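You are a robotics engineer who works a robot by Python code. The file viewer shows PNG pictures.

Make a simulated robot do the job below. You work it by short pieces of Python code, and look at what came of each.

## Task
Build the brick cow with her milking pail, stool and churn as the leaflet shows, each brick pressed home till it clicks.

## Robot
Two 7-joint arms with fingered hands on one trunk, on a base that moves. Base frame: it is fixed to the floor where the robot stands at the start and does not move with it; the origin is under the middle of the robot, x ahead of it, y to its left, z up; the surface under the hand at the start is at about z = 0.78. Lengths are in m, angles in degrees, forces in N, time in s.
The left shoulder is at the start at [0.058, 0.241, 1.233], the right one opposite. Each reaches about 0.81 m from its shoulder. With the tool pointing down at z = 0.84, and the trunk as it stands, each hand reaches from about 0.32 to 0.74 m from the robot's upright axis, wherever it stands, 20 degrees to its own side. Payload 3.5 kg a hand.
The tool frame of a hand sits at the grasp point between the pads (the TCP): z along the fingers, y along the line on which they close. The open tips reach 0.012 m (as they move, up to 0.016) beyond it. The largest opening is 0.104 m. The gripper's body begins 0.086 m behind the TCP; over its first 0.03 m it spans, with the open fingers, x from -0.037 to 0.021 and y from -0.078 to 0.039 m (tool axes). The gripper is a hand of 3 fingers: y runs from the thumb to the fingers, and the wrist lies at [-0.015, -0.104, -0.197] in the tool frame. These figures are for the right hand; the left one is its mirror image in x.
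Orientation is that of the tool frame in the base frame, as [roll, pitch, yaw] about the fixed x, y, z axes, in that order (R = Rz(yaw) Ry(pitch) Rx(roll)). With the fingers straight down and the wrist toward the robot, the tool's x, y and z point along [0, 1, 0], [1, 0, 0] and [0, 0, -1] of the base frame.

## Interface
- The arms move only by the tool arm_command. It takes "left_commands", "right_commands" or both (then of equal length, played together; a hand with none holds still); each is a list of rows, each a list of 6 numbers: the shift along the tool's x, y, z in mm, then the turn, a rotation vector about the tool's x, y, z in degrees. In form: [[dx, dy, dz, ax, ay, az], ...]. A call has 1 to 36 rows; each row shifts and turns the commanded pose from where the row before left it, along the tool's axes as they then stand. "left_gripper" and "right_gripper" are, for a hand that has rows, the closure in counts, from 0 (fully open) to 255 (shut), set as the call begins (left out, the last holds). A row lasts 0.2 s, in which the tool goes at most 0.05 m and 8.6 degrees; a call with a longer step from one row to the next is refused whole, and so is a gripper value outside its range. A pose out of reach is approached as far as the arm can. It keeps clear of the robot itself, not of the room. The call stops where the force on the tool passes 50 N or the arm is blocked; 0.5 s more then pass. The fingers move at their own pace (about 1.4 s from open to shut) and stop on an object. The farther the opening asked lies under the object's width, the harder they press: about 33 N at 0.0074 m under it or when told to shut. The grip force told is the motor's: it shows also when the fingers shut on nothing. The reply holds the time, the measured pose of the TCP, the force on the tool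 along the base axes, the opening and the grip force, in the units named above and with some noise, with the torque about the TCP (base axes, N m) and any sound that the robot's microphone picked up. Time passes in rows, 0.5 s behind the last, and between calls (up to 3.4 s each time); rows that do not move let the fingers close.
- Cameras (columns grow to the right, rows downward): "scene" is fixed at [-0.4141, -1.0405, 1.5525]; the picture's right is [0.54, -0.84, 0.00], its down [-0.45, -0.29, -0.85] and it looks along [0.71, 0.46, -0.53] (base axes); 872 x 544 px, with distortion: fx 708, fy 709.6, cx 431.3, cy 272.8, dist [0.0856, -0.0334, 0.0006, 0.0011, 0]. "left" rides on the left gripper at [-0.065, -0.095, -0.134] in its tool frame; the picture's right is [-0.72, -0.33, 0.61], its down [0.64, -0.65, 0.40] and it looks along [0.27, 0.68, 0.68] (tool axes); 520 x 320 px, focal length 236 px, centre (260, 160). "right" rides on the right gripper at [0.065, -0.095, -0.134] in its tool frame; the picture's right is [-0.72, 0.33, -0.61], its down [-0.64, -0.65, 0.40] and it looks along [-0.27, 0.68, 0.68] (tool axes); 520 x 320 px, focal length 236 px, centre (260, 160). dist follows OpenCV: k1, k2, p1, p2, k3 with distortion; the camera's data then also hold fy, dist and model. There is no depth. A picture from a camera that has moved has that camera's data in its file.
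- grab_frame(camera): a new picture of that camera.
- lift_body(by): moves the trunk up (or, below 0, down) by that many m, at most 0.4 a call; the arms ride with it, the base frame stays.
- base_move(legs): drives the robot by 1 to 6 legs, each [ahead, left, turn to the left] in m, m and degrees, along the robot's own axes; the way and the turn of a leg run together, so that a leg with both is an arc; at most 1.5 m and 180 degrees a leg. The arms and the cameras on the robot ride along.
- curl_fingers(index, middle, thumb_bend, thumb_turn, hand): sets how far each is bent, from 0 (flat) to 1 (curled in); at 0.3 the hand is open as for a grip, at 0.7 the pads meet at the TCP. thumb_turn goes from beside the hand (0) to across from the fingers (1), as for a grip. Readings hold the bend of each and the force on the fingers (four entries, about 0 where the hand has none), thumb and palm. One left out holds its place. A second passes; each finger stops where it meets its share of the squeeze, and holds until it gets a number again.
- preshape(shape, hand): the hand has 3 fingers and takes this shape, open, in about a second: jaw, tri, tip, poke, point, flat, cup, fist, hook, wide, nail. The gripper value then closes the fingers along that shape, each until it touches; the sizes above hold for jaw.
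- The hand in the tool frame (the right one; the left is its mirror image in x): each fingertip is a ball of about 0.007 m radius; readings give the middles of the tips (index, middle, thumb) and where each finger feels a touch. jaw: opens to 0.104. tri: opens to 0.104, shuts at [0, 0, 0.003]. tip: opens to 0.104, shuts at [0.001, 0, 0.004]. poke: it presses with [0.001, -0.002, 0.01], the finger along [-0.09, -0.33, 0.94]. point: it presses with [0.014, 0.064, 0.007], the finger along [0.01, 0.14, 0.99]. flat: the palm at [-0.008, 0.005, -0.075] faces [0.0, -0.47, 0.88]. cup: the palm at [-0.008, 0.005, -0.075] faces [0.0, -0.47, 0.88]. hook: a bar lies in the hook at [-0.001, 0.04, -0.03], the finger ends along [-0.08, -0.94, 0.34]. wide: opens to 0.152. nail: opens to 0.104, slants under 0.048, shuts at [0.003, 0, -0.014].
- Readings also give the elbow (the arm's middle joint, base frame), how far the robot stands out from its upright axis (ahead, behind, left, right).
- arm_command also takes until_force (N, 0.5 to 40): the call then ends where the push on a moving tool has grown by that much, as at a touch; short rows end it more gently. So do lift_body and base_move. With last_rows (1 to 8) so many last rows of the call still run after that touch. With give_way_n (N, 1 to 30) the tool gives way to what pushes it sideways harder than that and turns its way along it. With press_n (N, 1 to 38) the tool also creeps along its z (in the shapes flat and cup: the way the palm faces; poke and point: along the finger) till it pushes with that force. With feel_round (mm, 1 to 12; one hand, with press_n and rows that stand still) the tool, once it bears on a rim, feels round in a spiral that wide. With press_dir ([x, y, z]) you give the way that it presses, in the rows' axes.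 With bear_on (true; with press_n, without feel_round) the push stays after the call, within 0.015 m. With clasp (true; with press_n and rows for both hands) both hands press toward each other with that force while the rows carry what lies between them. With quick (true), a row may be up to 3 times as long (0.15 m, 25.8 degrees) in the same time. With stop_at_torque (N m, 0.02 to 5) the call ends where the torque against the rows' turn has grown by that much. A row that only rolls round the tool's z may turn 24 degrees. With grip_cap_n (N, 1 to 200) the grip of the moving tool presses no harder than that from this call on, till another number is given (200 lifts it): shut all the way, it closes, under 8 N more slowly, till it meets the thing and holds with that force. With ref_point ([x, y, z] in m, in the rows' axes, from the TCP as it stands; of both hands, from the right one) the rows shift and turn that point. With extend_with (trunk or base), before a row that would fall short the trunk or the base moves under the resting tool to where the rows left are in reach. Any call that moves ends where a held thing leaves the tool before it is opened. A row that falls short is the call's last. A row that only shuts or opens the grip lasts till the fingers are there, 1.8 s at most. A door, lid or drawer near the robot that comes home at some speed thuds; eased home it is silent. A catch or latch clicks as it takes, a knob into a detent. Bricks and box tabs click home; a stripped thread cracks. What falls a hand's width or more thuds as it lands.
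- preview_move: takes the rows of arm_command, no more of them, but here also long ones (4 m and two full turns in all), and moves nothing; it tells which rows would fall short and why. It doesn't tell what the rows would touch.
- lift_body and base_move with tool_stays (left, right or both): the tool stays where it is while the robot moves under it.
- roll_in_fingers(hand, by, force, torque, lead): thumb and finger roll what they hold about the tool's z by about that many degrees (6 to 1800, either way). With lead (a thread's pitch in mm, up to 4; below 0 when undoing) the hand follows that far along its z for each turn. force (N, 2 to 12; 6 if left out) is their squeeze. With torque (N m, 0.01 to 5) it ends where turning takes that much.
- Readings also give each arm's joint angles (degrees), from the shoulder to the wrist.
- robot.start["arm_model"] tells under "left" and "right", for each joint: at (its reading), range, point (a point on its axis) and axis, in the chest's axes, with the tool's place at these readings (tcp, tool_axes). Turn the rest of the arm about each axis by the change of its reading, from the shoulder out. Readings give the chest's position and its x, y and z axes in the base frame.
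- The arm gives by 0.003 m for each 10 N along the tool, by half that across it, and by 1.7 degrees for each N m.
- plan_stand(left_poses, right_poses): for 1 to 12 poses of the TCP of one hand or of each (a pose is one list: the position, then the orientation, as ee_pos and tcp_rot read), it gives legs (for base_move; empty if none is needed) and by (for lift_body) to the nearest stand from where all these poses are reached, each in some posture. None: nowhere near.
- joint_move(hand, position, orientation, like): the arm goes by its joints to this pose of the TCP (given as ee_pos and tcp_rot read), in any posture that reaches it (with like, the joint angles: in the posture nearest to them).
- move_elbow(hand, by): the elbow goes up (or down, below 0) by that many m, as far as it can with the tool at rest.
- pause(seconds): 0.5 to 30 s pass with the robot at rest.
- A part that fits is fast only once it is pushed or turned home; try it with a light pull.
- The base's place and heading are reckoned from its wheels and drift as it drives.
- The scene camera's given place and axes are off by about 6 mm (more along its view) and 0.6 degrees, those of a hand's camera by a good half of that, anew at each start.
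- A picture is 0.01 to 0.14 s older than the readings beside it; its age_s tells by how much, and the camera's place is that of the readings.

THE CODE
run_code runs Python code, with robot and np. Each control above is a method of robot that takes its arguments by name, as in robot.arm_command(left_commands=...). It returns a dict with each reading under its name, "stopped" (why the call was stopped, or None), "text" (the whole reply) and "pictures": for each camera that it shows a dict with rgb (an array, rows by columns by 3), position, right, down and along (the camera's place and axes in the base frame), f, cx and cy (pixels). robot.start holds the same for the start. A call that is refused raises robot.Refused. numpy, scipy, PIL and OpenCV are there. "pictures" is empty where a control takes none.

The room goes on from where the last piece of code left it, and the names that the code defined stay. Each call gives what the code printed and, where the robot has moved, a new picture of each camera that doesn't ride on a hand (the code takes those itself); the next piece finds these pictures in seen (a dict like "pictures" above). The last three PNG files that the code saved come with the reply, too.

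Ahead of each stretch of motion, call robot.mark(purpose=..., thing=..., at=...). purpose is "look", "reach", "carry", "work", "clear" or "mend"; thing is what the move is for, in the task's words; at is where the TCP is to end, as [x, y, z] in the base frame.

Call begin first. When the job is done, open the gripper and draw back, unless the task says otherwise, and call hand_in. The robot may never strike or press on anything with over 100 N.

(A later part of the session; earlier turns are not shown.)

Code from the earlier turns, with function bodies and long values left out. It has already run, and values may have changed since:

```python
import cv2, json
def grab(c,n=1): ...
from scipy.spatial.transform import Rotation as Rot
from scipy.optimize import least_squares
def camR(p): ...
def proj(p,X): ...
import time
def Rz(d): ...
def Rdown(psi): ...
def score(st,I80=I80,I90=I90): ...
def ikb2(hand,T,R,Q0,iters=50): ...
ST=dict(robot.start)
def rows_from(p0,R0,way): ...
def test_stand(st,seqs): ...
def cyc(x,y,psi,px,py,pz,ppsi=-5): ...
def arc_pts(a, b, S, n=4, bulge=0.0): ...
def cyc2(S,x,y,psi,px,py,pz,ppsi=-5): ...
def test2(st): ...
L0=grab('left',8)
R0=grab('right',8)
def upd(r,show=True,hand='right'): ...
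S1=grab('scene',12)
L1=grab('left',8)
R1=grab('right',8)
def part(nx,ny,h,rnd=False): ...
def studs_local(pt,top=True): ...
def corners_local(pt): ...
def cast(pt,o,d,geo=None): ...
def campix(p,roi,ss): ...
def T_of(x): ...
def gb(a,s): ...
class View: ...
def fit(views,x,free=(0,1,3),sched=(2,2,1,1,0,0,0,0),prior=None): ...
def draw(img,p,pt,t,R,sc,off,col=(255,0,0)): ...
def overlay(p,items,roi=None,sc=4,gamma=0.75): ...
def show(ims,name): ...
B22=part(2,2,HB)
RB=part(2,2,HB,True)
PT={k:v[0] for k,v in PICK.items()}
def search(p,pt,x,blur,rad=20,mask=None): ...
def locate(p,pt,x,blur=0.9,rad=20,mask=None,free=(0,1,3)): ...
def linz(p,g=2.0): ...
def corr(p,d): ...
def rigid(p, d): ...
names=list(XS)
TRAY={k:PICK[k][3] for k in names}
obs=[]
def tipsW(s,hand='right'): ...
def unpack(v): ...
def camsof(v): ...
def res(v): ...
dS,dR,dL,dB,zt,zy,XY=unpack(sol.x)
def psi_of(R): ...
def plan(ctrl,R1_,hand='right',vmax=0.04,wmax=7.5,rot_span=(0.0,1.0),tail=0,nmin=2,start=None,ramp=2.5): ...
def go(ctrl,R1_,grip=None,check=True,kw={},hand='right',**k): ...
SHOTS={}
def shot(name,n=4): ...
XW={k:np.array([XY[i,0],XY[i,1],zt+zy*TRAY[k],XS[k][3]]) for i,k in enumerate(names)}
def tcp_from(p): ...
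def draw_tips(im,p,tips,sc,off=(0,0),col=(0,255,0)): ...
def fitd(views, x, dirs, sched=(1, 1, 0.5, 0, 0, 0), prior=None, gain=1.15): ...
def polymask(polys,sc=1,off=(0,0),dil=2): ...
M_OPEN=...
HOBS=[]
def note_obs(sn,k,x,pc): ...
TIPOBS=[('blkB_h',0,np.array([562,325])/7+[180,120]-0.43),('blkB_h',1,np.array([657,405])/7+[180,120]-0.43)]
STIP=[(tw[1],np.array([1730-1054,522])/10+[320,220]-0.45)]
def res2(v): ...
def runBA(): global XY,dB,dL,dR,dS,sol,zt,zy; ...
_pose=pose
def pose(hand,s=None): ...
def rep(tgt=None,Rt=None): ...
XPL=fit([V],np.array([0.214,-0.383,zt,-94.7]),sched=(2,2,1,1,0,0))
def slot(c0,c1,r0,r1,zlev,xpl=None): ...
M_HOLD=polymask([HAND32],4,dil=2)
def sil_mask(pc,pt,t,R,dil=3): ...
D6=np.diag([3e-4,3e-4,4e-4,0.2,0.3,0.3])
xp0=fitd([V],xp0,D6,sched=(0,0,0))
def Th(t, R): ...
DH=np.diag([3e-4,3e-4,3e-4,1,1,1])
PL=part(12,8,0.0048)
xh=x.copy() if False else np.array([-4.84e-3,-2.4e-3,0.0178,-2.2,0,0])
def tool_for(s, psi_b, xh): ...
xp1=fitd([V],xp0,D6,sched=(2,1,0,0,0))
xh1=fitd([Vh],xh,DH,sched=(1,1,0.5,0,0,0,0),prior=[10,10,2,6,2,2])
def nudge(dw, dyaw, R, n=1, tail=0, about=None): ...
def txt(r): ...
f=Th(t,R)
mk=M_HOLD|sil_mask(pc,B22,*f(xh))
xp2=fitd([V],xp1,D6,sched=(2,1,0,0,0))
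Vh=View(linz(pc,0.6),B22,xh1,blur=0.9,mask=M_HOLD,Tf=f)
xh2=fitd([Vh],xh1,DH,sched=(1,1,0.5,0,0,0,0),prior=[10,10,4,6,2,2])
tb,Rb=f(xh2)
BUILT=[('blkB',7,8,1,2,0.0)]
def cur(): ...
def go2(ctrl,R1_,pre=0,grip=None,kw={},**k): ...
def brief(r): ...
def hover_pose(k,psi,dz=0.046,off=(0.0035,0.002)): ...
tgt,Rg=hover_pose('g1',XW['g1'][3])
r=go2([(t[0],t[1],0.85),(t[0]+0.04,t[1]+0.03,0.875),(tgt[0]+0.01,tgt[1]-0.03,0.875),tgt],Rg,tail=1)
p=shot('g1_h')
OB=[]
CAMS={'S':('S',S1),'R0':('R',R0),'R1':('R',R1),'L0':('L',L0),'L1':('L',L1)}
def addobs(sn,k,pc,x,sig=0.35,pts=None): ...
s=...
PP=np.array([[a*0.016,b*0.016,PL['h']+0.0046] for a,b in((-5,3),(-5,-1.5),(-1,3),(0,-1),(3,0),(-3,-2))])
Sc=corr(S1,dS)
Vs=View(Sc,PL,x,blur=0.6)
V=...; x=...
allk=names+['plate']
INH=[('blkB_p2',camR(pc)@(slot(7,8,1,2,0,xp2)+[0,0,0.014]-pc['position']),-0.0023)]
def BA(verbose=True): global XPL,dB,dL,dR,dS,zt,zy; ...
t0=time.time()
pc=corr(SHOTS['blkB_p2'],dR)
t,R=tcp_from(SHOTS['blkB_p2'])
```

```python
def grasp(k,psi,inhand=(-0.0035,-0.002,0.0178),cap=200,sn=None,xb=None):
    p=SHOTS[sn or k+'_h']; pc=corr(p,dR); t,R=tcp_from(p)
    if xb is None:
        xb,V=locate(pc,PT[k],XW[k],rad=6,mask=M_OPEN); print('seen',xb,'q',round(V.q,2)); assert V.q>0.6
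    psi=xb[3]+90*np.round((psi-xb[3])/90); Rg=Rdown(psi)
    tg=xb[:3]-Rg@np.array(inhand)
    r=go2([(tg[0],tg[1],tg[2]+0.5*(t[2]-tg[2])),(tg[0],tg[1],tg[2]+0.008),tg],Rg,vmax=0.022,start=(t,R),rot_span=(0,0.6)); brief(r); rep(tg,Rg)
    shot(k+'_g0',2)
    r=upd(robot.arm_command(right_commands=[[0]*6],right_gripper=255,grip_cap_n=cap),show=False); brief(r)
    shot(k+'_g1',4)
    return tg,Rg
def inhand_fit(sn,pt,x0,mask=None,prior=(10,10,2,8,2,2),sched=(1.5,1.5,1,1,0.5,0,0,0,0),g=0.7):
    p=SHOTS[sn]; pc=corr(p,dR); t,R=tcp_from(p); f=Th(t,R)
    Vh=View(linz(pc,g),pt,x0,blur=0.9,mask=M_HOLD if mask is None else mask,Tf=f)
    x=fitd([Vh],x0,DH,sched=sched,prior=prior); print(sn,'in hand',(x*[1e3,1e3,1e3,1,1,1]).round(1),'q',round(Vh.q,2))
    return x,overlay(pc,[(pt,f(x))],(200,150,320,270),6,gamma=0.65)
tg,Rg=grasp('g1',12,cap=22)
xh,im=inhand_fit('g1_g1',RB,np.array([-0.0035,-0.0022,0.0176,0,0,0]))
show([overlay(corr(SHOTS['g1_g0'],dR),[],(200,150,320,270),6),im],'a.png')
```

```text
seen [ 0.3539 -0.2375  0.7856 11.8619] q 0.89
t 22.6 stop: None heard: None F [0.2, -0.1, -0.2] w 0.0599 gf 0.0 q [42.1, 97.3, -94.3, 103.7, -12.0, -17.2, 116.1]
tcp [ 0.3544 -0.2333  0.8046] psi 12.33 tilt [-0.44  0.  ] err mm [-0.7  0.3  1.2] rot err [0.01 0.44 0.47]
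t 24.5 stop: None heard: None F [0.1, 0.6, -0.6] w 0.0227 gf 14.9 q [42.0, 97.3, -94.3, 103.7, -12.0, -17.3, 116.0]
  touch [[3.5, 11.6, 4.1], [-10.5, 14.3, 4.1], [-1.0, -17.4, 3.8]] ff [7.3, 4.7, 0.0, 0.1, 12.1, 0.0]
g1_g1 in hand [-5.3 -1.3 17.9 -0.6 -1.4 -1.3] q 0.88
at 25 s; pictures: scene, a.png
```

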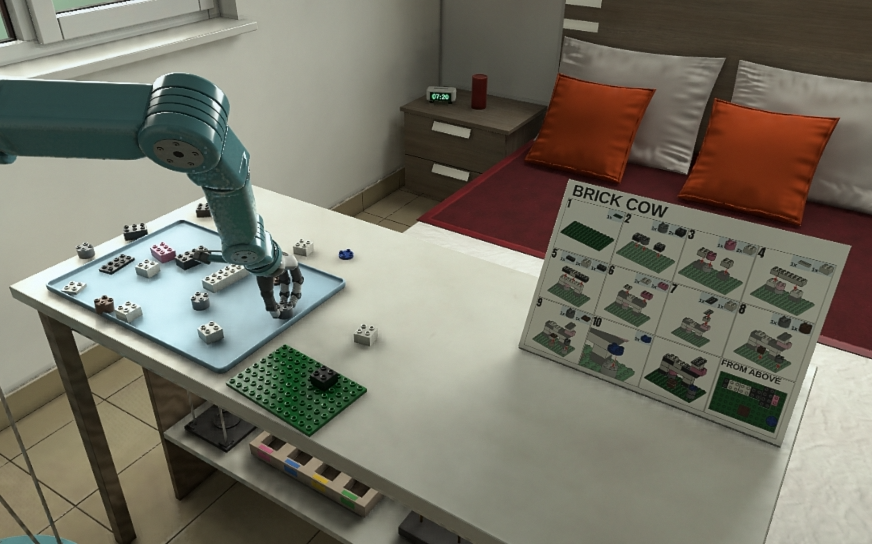

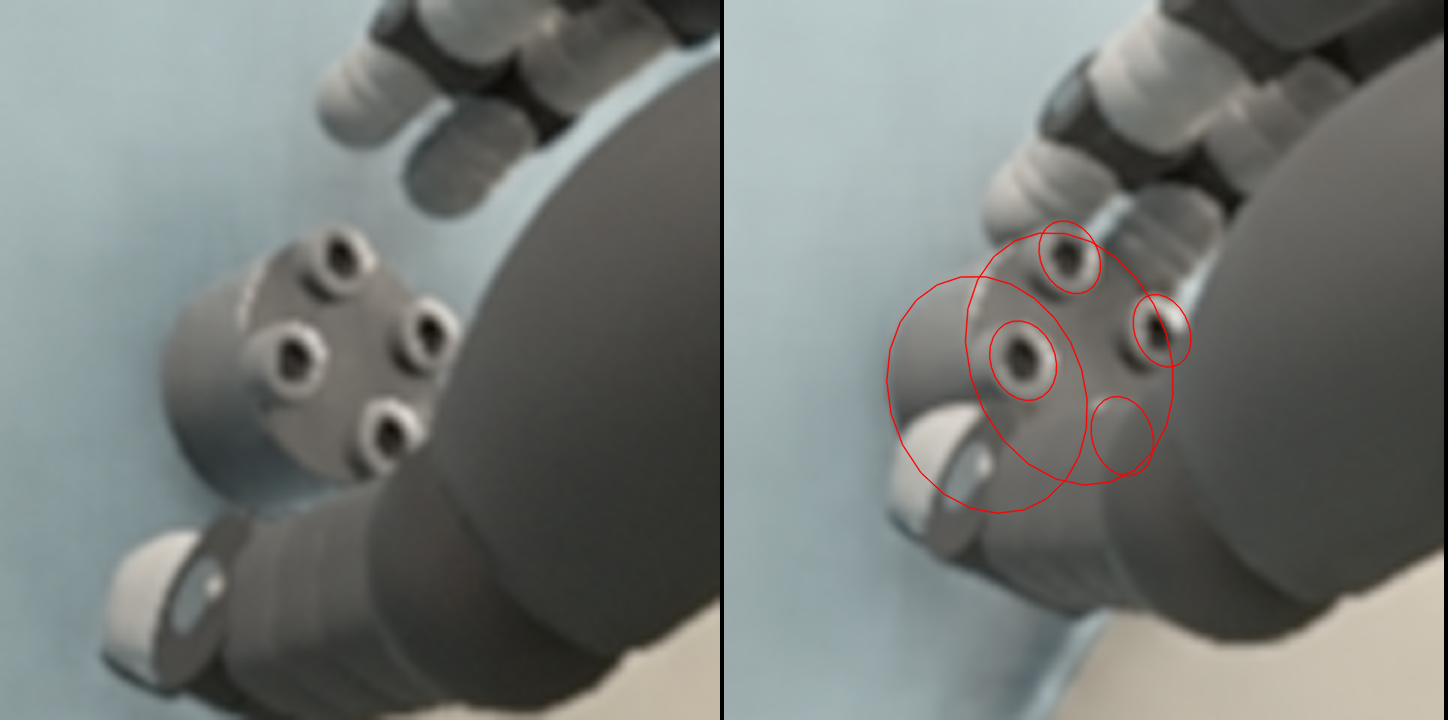

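```python
def built_items(xpl):
    out=[]
    for k,c0,c1,r0,r1,z in BUILT:
        yaw=xpl[3]+(0 if c1-c0>=r1-r0 else 90)
        t,R=T_of(xpl); out.append((PT[k],(slot(c0,c1,r0,r1,z,xpl),R@Rz(yaw-xpl[3]))))
    return out
def plate_fit(sn,x0=None,extra_mask=None,hand=None):
    p=SHOTS[sn]; pc=corr(p,dR)
    x0=np.r_[XPL,0,0] if x0 is None else x0
    mk=(M_HOLD if hand is None else hand).copy()
    if extra_mask is not None: mk|=extra_mask
    for pt,(t,R) in built_items(x0): mk|=sil_mask(pc,pt,t,R,4)
    V=View(pc,PL,x0,blur=0.9,ss=2,mask=mk,hp=3)
    x=fitd([V],x0,D6[[0,1,2,3]],sched=(3,2,1)); x=fitd([V],x,D6,sched=(0.5,0,0),prior=[20,20,20,10,0.3,0.3])
    print(sn,'plate',x,'q',round(V.q2,2)); plate_fit.q=V.q2
    return x
def carry(k,sl,xh,psi_b=None,gap=0.013,via=None,ztravel=0.86,rot_span=(0.1,0.9)):
    s=slot(*sl); psi_b=XPL[3]+90 if psi_b is None else psi_b
    tg,Rg=tool_for(s,psi_b,xh); tgt=tg+[0,0,gap]; t,_=cur()
    robot.mark(purpose='carry',thing=NAME[k],at=[float(v) for v in tg])
    zt_=max(ztravel,tgt[2]+0.03)
    if via is None: via=[(t[0]+0.12*(tgt[0]-t[0]),t[1]+0.12*(tgt[1]-t[1]),zt_+0.005),(t[0]+0.88*(tgt[0]-t[0]),t[1]+0.88*(tgt[1]-t[1]),zt_+0.005)]
    r=go2([(t[0],t[1],t[2]+0.04)]+list(via)+[(tgt[0],tgt[1],tgt[2]+0.022),tgt],Rg,tail=1,rot_span=rot_span); brief(r); rep(tgt,Rg)
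    shot(k+'_p0',6)
def measure(k,sn,sl,xh,psi_rel=90,prior=(10,10,1.5,8,2,2),mask=None):
    p=SHOTS[sn]; pc=corr(p,dR); t,R=tcp_from(p); f=Th(t,R)
    xh2,_=inhand_fit(sn,PT[k],xh,prior=prior,mask=mask)
    xp=plate_fit(sn,extra_mask=sil_mask(pc,PT[k],*f(xh2)),hand=mask)
    xl=xp.copy(); s=slot(*sl,xp); tb,Rb=f(xh2)
    dy=(np.degrees(np.arctan2(Rb[1,0],Rb[0,0]))-xp[3]+45)%90-45
    print('brick-slot mm',((tb-s)*1000).round(1),'yaw',round(dy,1),'slot in hand',(R.T@(s-t)*1000).round(1))
    c0,c1,r0,r1,_=sl
    im=overlay(pc,[(a,b,(0,255,255)) for a,b in built_items(xp)]+[(PT[k],(s,T_of(xp)[1]@Rz(0 if c1-c0>=r1-r0 else 90)),(255,255,0)),(PT[k],(tb,Rb))],(150,130,330,310),5,gamma=0.65)
    return dict(xh=xh2,xp=xp,d=tb-s,dy=dy,R=R,im=im,t=t)
NAME={'g1':'grey round brick (pail)','blkA':'black 2x2 brick','blkB':'black 2x2 brick','pinkR':'pink round brick (udder)','wRight':'white 2x2 brick','wNear':'white 2x2 brick','wFar':'white 2x2 brick','wLeft':'white 2x2 brick','wHid':'white 2x2 brick',
'w6':'white 2x6 brick','blk3':'black 2x3 brick','blk4':'black 2x4 brick','wP':'white 2x2 plate','pink3':'pink 2x3 brick','blkP':'black 2x4 plate','g2':'grey round brick (churn)','g3':'grey round brick (churn)','brR':'brown round brick (stool)','brP':'brown 2x2 plate (stool)','blue':'blue round plate (churn lid)'}
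sl=(3,4,1,2,0.0); xh[4:]=0
carry('g1',sl,xh)
m=measure('g1','g1_p0',sl,xh); show(m['im'],'a.png')
```

```text
t 26.6 stop: None heard: None F [-0.1, 0.4, -1.0] w 0.0223 gf 15.2 q [71.9, 117.1, -132.0, 108.0, -33.0, -18.9, 136.4]
  touch [[3.1, 11.8, 4.0], [-9.2, 14.4, 4.1], [-1.3, -17.0, 3.0]] ff [9.2, 6.5, 0.0, 0.1, 14.1, 0.0]
tcp [ 0.2508 -0.3512  0.8137] psi -5.98 tilt [ 0.08 -0.01] err mm [-0.8  1.9 -2.3] rot err [-0.01 -0.08 -0.17]
g1_p0 in hand [-5.9 -1.6 17.6  0.2 -1.6  1.5] q 0.9
g1_p0 plate [  0.215   -0.3877   0.7808 -95.3385   0.0163  -0.0551] q 0.7
brick-slot mm [-1.4  1.6 10.6] yaw -0.9 slot in hand [-6.9  0.3 28.3]
at 27 s; pictures: scene, a.png
```

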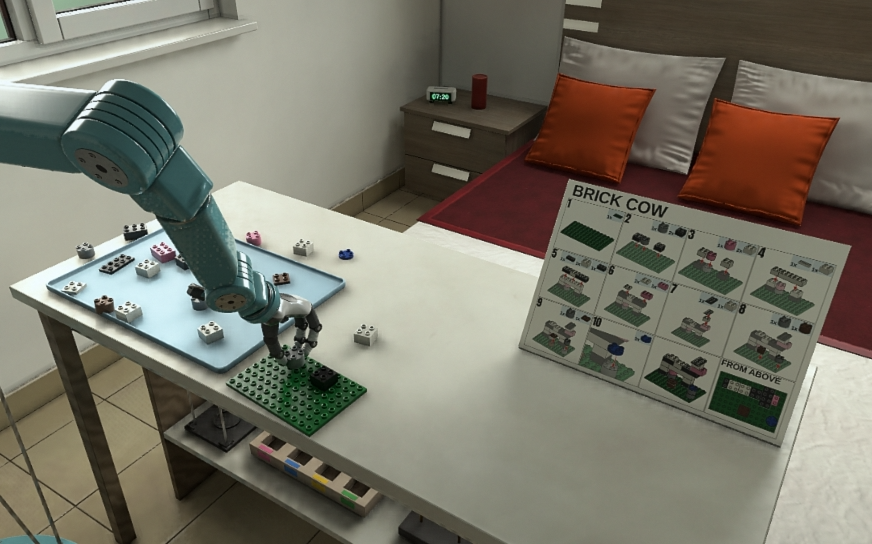

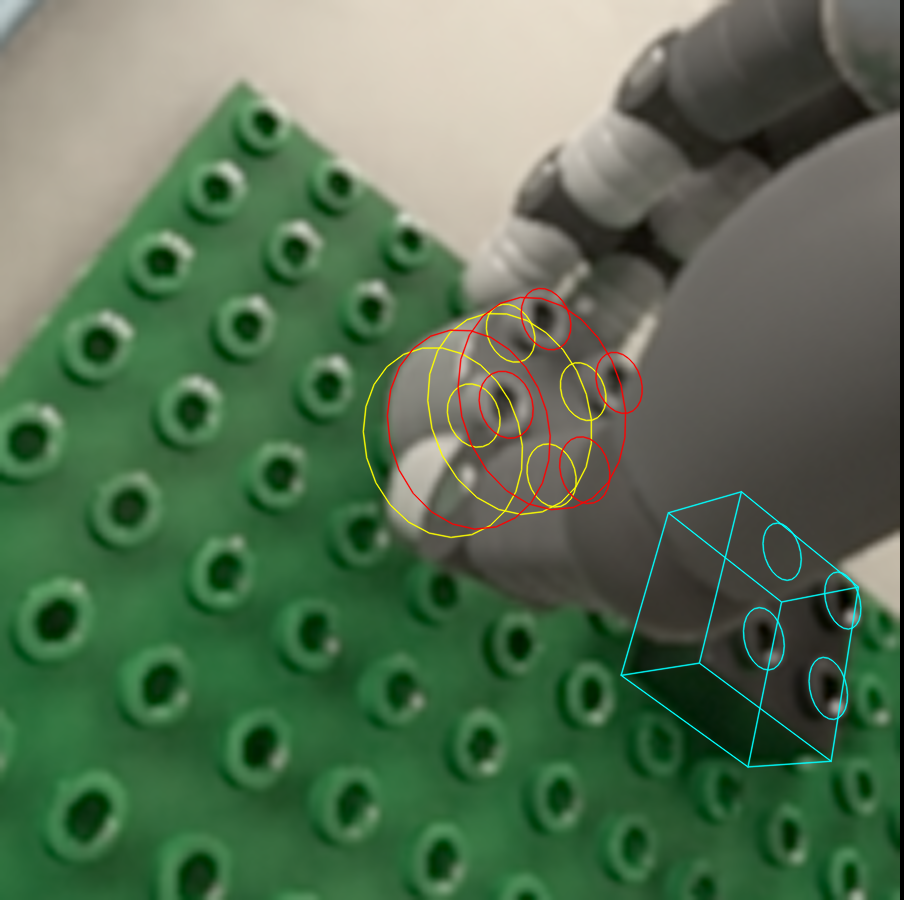

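```python
def press(k,m,sl,N=25,feel=3,gap=0.0062,bias=(0,0)):
    R=m['R']; d=-m['d']+[0,0,gap]+R@np.array([bias[0],bias[1],0])
    robot.mark(purpose='work',thing=NAME[k],at=[float(v) for v in m['t']-m['d']])
    rows=nudge(d,-m['dy'],R,n=2 if np.linalg.norm(d)>0.008 else 1,about=m['xh'][:3])
    r=upd(robot.arm_command(right_commands=rows),show=False); brief(r)
    shot(k+'_p1',3)
    r=upd(robot.arm_command(right_commands=[[0]*6]*3,press_n=N,feel_round=feel),show=False); brief(r)
    print('went',r.get('the right tool went since the first touch'),'meanF',r.get('right_mean force')); rep()
    shot(k+'_p2',6)
    return r
r=press('g1',m,sl)
m1=measure('g1','g1_p1',sl,m['xh']); m2=measure('g1','g1_p2',sl,m['xh']); show([m1['im'],m2['im']],'a.png')
```

```text
t 27.3 stop: None heard: None F [-0.1, 0.4, -0.4] w 0.0223 gf 15.6 q [74.5, 116.9, -134.0, 106.4, -35.0, -17.6, 136.9]
  touch [[2.9, 11.1, 3.9], [-9.4, 14.2, 4.7], [-0.6, -17.1, 2.7]] ff [9.1, 6.6, 0.0, 0.0, 14.1, 0.0]
t 44.4 stop: None heard: None F [-0.7, -0.3, 8.4] w 0.0202 gf 22.1 q [77.5, 117.0, -136.7, 105.8, -34.7, -18.0, 135.6]
  touch [[2.8, 10.6, 3.8], [-9.8, 14.2, 4.2], [-1.4, -16.2, 2.8]] ff [10.8, 12.0, 0.1, 0.0, 21.9, 0.0]
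went [-0.0013, 0.0, -0.003] meanF [0.05, 0.08, 6.1]
tcp [ 0.2515 -0.3534  0.8041] psi -5.03 tilt [ 0.38 -0.24]
g1_p1 in hand [-5.8 -1.7 17.4 -0.  -1.8  1.9] q 0.88
g1_p1 plate [  0.2151  -0.3873   0.7806 -95.3404   0.0794   0.0327] q 0.69
brick-slot mm [-0.4 -0.2  5.9] yaw 0.3 slot in hand [-5.1 -0.8 23.4]
g1_p2 in hand [-7.2  0.3 17.5  0.3 -1.9 -2.9] q 0.77
g1_p2 plate [  0.2139  -0.3907   0.7815 -95.66     0.0865  -0.0551] q 0.66
brick-slot mm [ 2.2 -0.1  0.2] yaw 0.1 slot in hand [-8.1 -1.4 17.7]
at 44 s; pictures: scene, a.png
```

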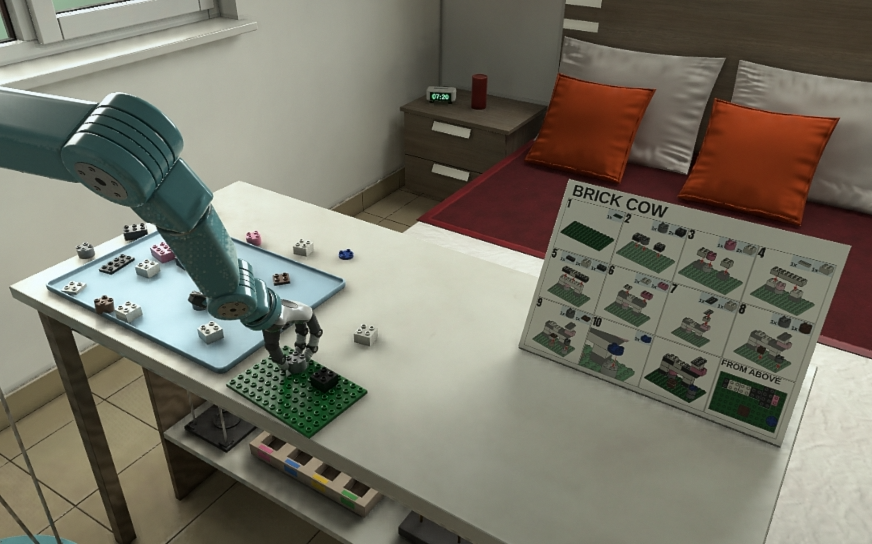

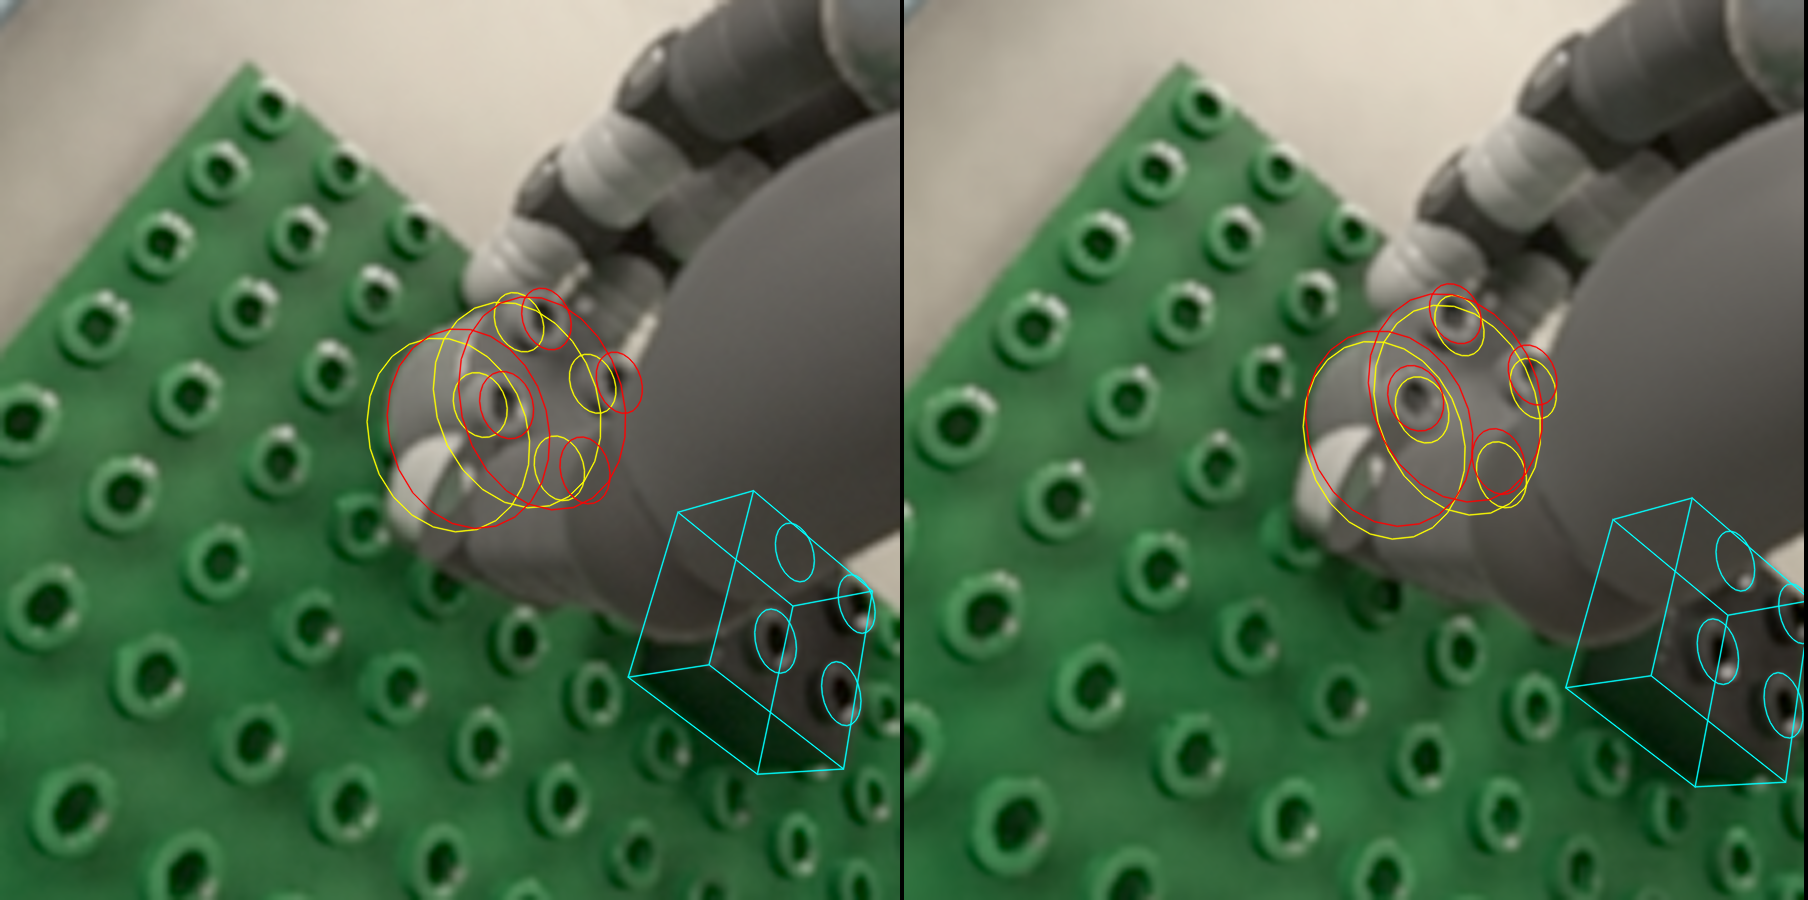

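```python
txt(r)
r=upd(robot.arm_command(right_commands=[[0]*6]*6,press_n=22),show=False); brief(r); txt(r); rep()
shot('g1_p3',6)
m3=measure('g1','g1_p3',sl,m['xh'],prior=(10,10,4,8,2,2)); show([m3['im']],'a.png')
```

```text
right_mean force: [0.05, 0.08, 6.1]
right_wrist_torque: [-0.05, -0.01, 0.01]
right_finger forces: [10.8, 12.0, 0.1, 0.0, 21.9, 0.0]
right_fingertips: [[0.0056, 0.0141, 0.0051], [-0.011, 0.0183, 0.0041], [0.0, -0.0205, 0.0027]]
right_touch: [[0.0028, 0.0106, 0.0038], [-0.0098, 0.0142, 0.0042], [-0.0014, -0.0162, 0.0028]]
right_joint angles: [77.5, 117.0, -136.7, 105.8, -34.7, -18.0, 135.6]
the right tool went since the first touch: [-0.0013, 0.0, -0.003]
t 45.8 stop: None heard: None F [-2.1, 0.1, 21.6] w 0.0206 gf 22.0 q [78.0, 116.6, -137.2, 105.2, -34.7, -17.7, 135.7]
  touch [[3.4, 9.2, 2.5], [-11.5, 13.8, 2.8], [0.4, -17.9, 4.8]] ff [12.7, 11.1, 0.0, 0.0, 31.6, 0.1]
right_mean force: [-1.23, -0.31, 18.9]
right_wrist_torque: [-0.03, 0.25, 0.03]
right_finger forces: [12.7, 11.1, 0.0, 0.0, 31.6, 0.1]
right_fingertips: [[0.0061, 0.0119, 0.0037], [-0.0113, 0.0176, 0.0036], [0.0, -0.0205, 0.0027]]
right_touch: [[0.0034, 0.0092, 0.0025], [-0.0115, 0.0138, 0.0028], [0.0004, -0.0179, 0.0048]]
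right_joint angles: [78.0, 116.6, -137.2, 105.2, -34.7, -17.7, 135.7]
tcp [ 0.25   -0.3529  0.8012] psi -4.99 tilt [ 0.24 -0.23]
g1_p3 in hand [-8.5  0.6 17.5 -0.9 -3.1  0.3] q 0.78
g1_p3 plate [  0.2127  -0.3904   0.7801 -95.6908   0.1552  -0.117 ] q 0.43
brick-slot mm [ 2.5 -0.4 -2.1] yaw 1.5 slot in hand [-8.2 -1.1 15.4]
at 46 s; pictures: scene, a.png
```

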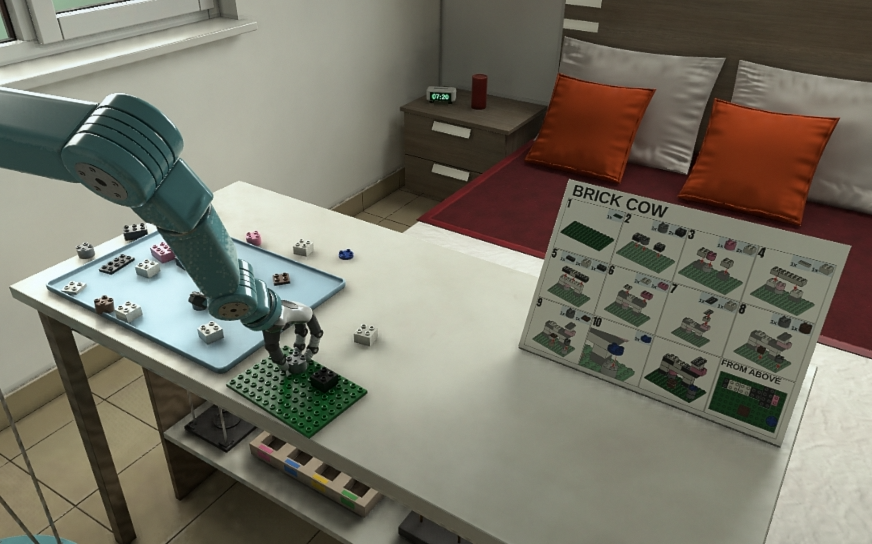

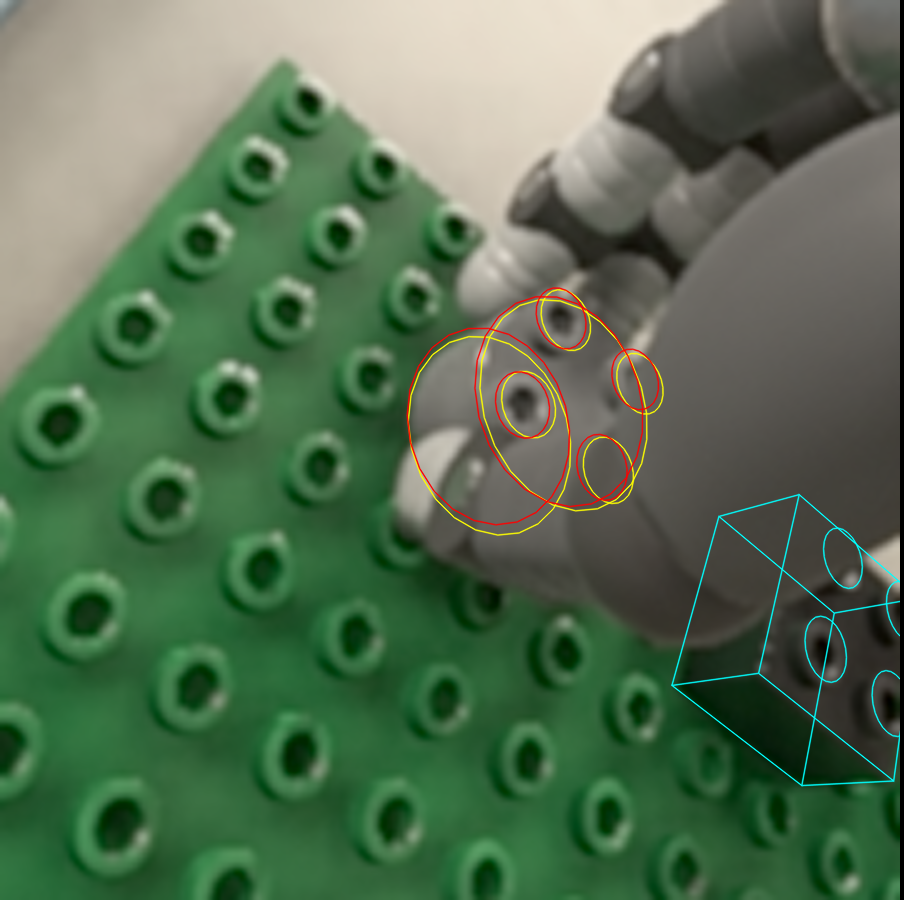

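```python
S3=grab('scene',10); Sc=corr(S3,dS)
mk=np.zeros((544,872),bool); mk[300:395,262:345]=True
x=XPL.copy(); Vs=View(Sc,PL,x,blur=0.6,mask=mk); xs=fitd([Vs],x,D6[[0,1,3],:4],sched=(2,1,1,0,0)); print(xs,XPL)
shot('g1_p4',6); m3=measure('g1','g1_p4',sl,m['xh'],prior=(10,10,4,8,4,4))
show([overlay(Sc,[],(262,320,342,400),11,gamma=0.7),overlay(corr(SHOTS['g1_p4'],dR),[],(205,160,305,260),9)],'a.png')
```

```text
[  0.2139  -0.3885   0.7803 -95.6383] [  0.2151  -0.3872   0.7803 -95.1672]
g1_p4 in hand [-8.3  0.5 17.6 -0.5 -2.7  1.2] q 0.76
g1_p4 plate [  0.2126  -0.3904   0.7801 -95.7234   0.1125  -0.1093] q 0.46
brick-slot mm [ 2.5  0.  -2.3] yaw 1.2 slot in hand [-8.3 -1.2 15.3]
at 46 s; pictures: a.png
```

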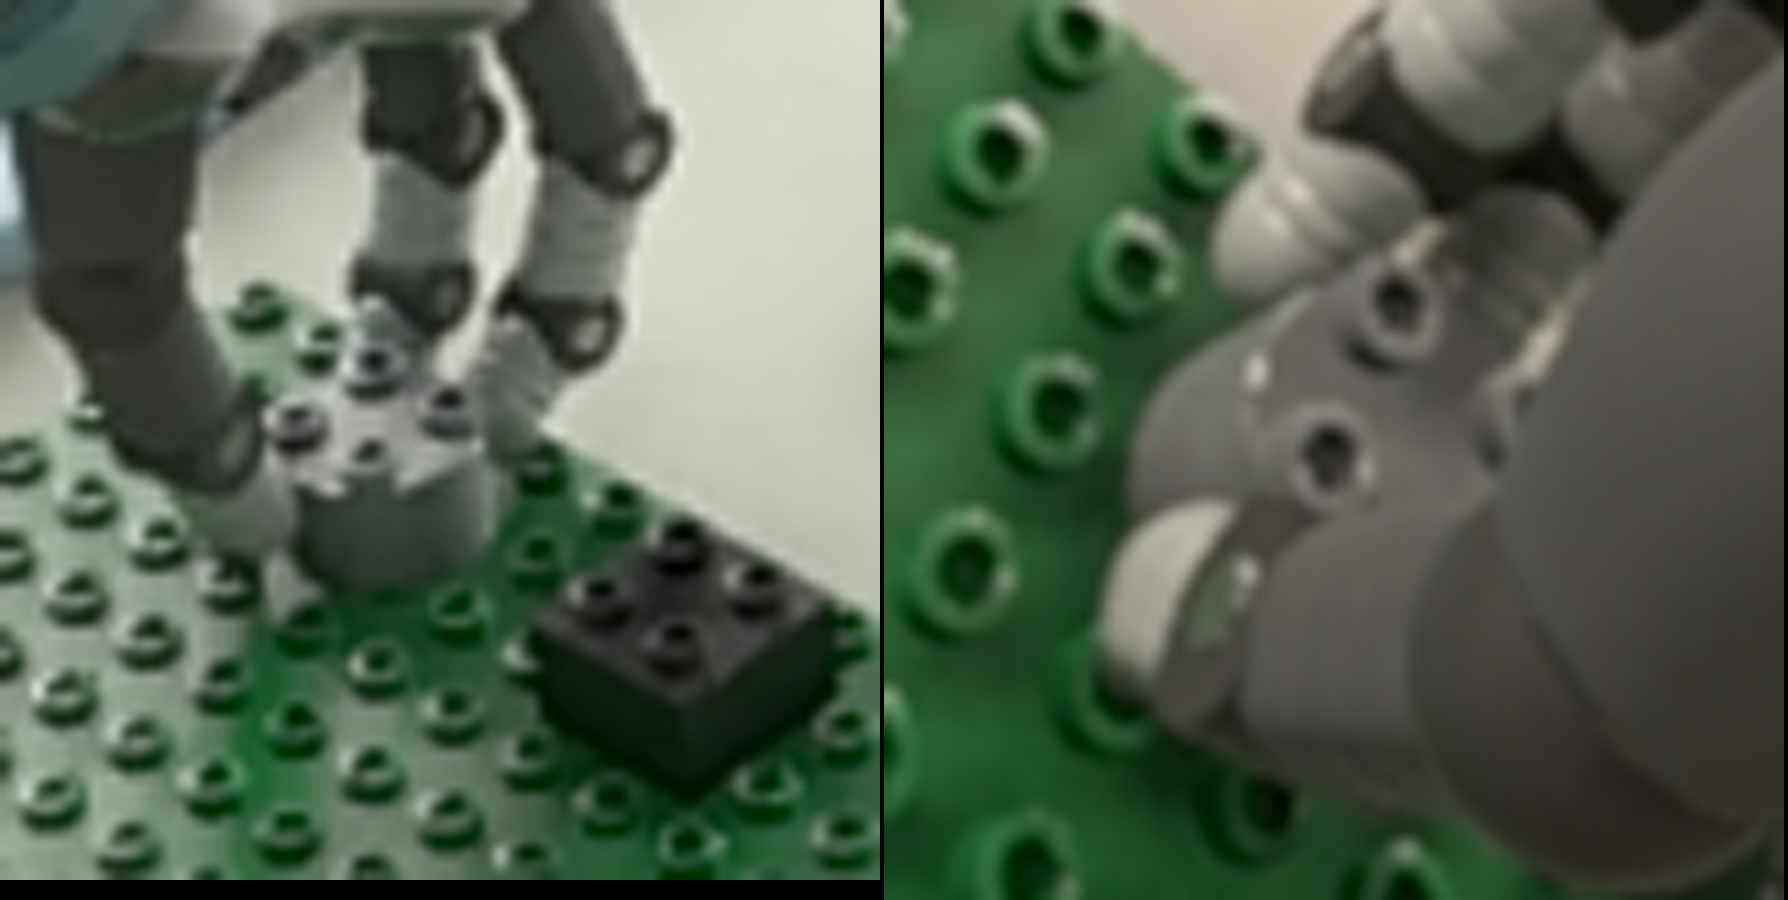

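```python
def Trel(sl,xp):
    c0,c1,r0,r1,_=sl; s=slot(*sl,xp); Rp=T_of(xp)[1]@Rz(0 if c1-c0>=r1-r0 else 90)
    def f(x): return s+Rp@np.array(x[:3]),Rp@Rot.from_rotvec(np.radians([x[4],x[5],0])).as_matrix()@Rz(x[3])
    return f
xs6=np.r_[xs,0,0]
mkS=np.zeros((544,872),np.uint8)
for pg in ([(0,100),(190,100),(200,330),(275,420),(295,520),(260,570),(100,470)],[(470,330),(560,330),(560,420),(500,470),(480,440)],[(350,200),(480,200),(470,350),(420,345),(350,300)]):
    cv2.fillPoly(mkS,[np.int32(np.array(pg)/11+[262,320])],1)
mkS=mkS>0
f1=Trel(sl,xs6); f2=Trel(sl,m3['xp']); x0=np.zeros(6)
V1=View(Sc,RB,x0,blur=0.6,mask=mkS,Tf=f1); V2=View(corr(SHOTS['g1_p4'],dR),RB,x0,blur=0.9,mask=M_HOLD,Tf=f2)
x=fitd([V1,V2],x0,DH,sched=(1,1,0.5,0,0,0,0,0)); print(x*[1e3,1e3,1e3,1,1,1],fitd.sd,V1.q,V2.q)
f3=Trel((7,8,1,2,0.0),xs6); V3=View(Sc,B22,x0,blur=0.6,Tf=f3); xb=fitd([V3],x0,DH[[0,1,3]],sched=(1,0,0,0)); print('black',xb*[1e3,1e3,1e3,1,1,1])
show([overlay(Sc,[(RB,f1(x0),(255,255,0)),(RB,f1(x)),(B22,f3(x0),(0,255,255))],(262,320,342,400),11,gamma=0.7),overlay(corr(SHOTS['g1_p4'],dR),[(RB,f2(x0),(255,255,0)),(RB,f2(x))],(205,160,305,260),9)],'a.png')
```

```text
[ 0.494   0.0277  0.447   1.1123  0.7825 -2.6096] [0.569  0.8718 0.7046 0.5753 0.5888 0.4729] 0.8284560936036722 0.861938025435525
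black [ 0.4305 -0.6089  0.      0.5041  0.      0.    ]
at 46 s; pictures: a.png
```

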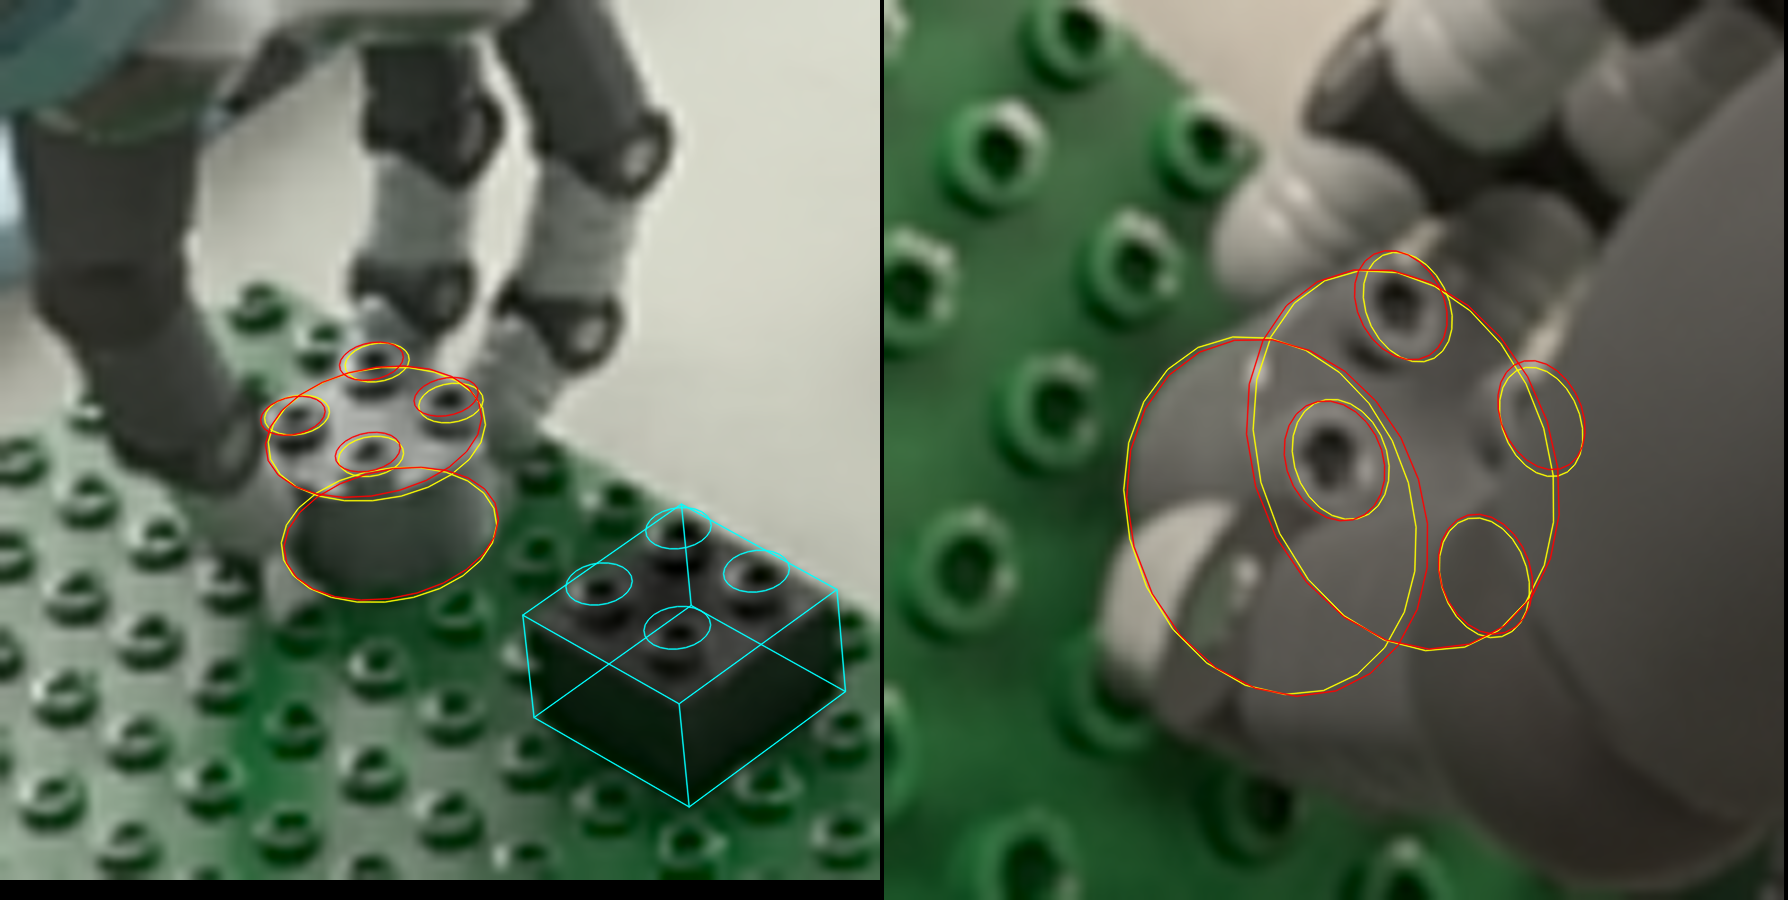

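```python
robot.mark(purpose='mend',thing=NAME['g1'],at=[0.249,-0.359,0.819])
r=upd(robot.arm_command(right_commands=[[0,0,-1.5,0,0,0],[0,0,-3,0,0,0],[-2,0,-9,0,0,0],[-3,-1,-10,0,0,0],[-1.3,-0.5,-6,0,0,0]],right_gripper=135),show=False); brief(r); rep()
shot('g1_t0',3)
xp=plate_fit('g1_t0',x0=m3['xp'],hand=M_OPEN|M_HOLD); t,R=tcp_from(SHOTS['g1_t0']); print('slot in hand',R.T@(slot(*sl,xp)-t)*1000)
show(overlay(corr(SHOTS['g1_t0'],dR),[(RB,Trel(sl,xp)(np.zeros(6)),(255,255,0))],(150,130,330,310),5),'a.png')
```

```text
t 47.2 stop: None heard: None F [0.2, 0.7, 0.0] w 0.0489 gf 0.2 q [72.6, 120.1, -130.9, 108.1, -32.8, -15.6, 133.6]
tcp [ 0.2468 -0.3588  0.8231] psi -4.97 tilt [ 0.09 -0.06]
g1_t0 plate [  0.2112  -0.3923   0.7803 -95.9674   0.132   -0.1054] q 0.64
slot in hand [-4.8785  0.7833 37.9836]
at 47 s; pictures: scene, a.png
```

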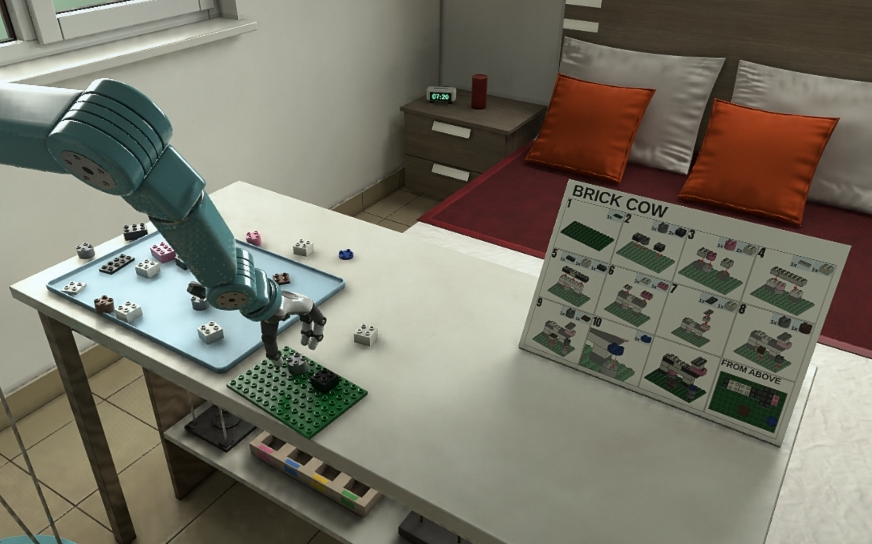

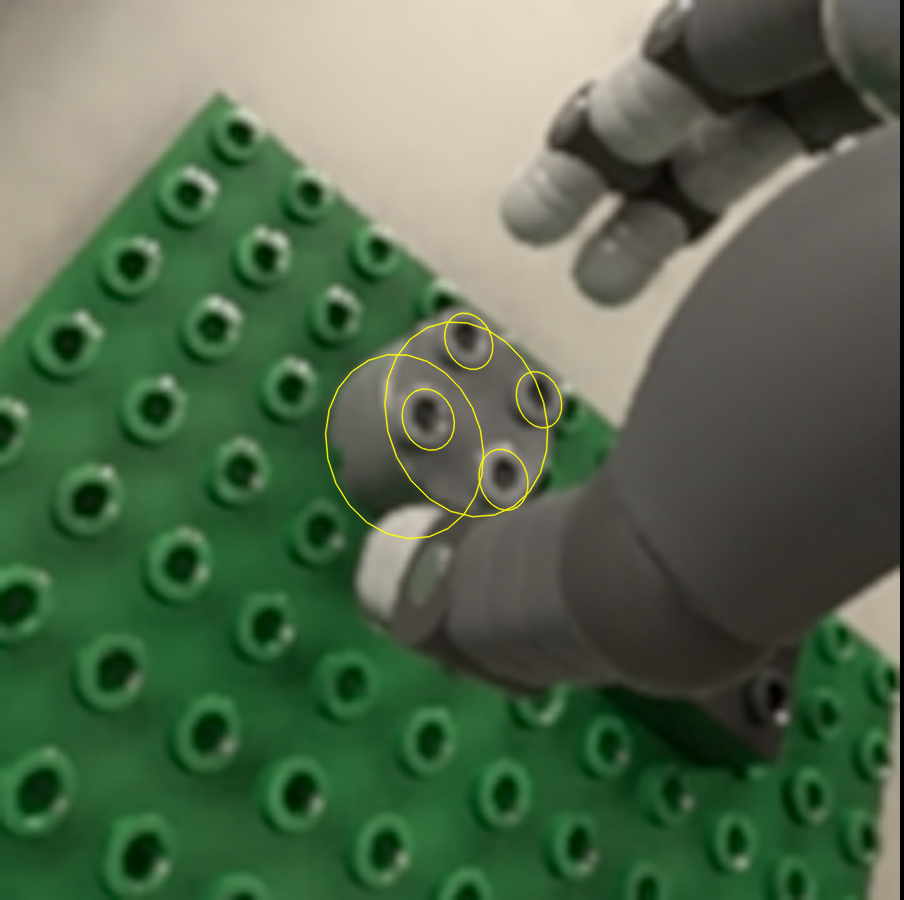

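```python
r=upd(robot.arm_command(right_commands=[[-1.5,0,-2,0,0,0],[-1.2,0,0,0,0,0],[0]*6,[0]*6],right_gripper=255,grip_cap_n=200),show=False); brief(r)
print(r['right_fingertips'])
r=upd(robot.arm_command(right_commands=[[0]*6]*8,press_n=24),show=False); brief(r); txt(r); rep()
shot('g1_t1',3)
show(overlay(corr(SHOTS['g1_t1'],dR),[],(150,130,330,310),5),'a.png')
```

```text
t 48.5 stop: None heard: None F [0.6, 0.0, -0.2] w 0.0268 gf 0.0 q [72.6, 120.4, -130.4, 107.8, -32.9, -14.8, 133.6]
[[0.0066, 0.0178, 0.0041], [-0.0113, 0.0165, 0.0039], [0.0002, -0.0227, 0.0035]]
t 50.6 stop: None heard: click F [-5.7, 0.2, 21.9] w 0.0003 gf 33.1 q [75.9, 119.5, -133.7, 106.1, -33.8, -14.9, 134.0]
right_mean force: [-1.6, -0.01, 15.94]
right_wrist_torque: [0.07, 0.2, -0.03]
right_finger forces: [0.1, 0.1, 0.0, 0.0, 0.0, 0.0]
right_fingertips: [[0.0065, -0.0005, 0.0014], [-0.0108, -0.0055, -0.0009], [-0.0003, -0.0061, 0.001]]
right_joint angles: [75.9, 119.5, -133.7, 106.1, -33.8, -14.9, 134.0]
heard: click
tcp [ 0.2468 -0.3624  0.8158] psi -5.09 tilt [ 0.15 -0.07]
at 51 s; pictures: scene, a.png
```

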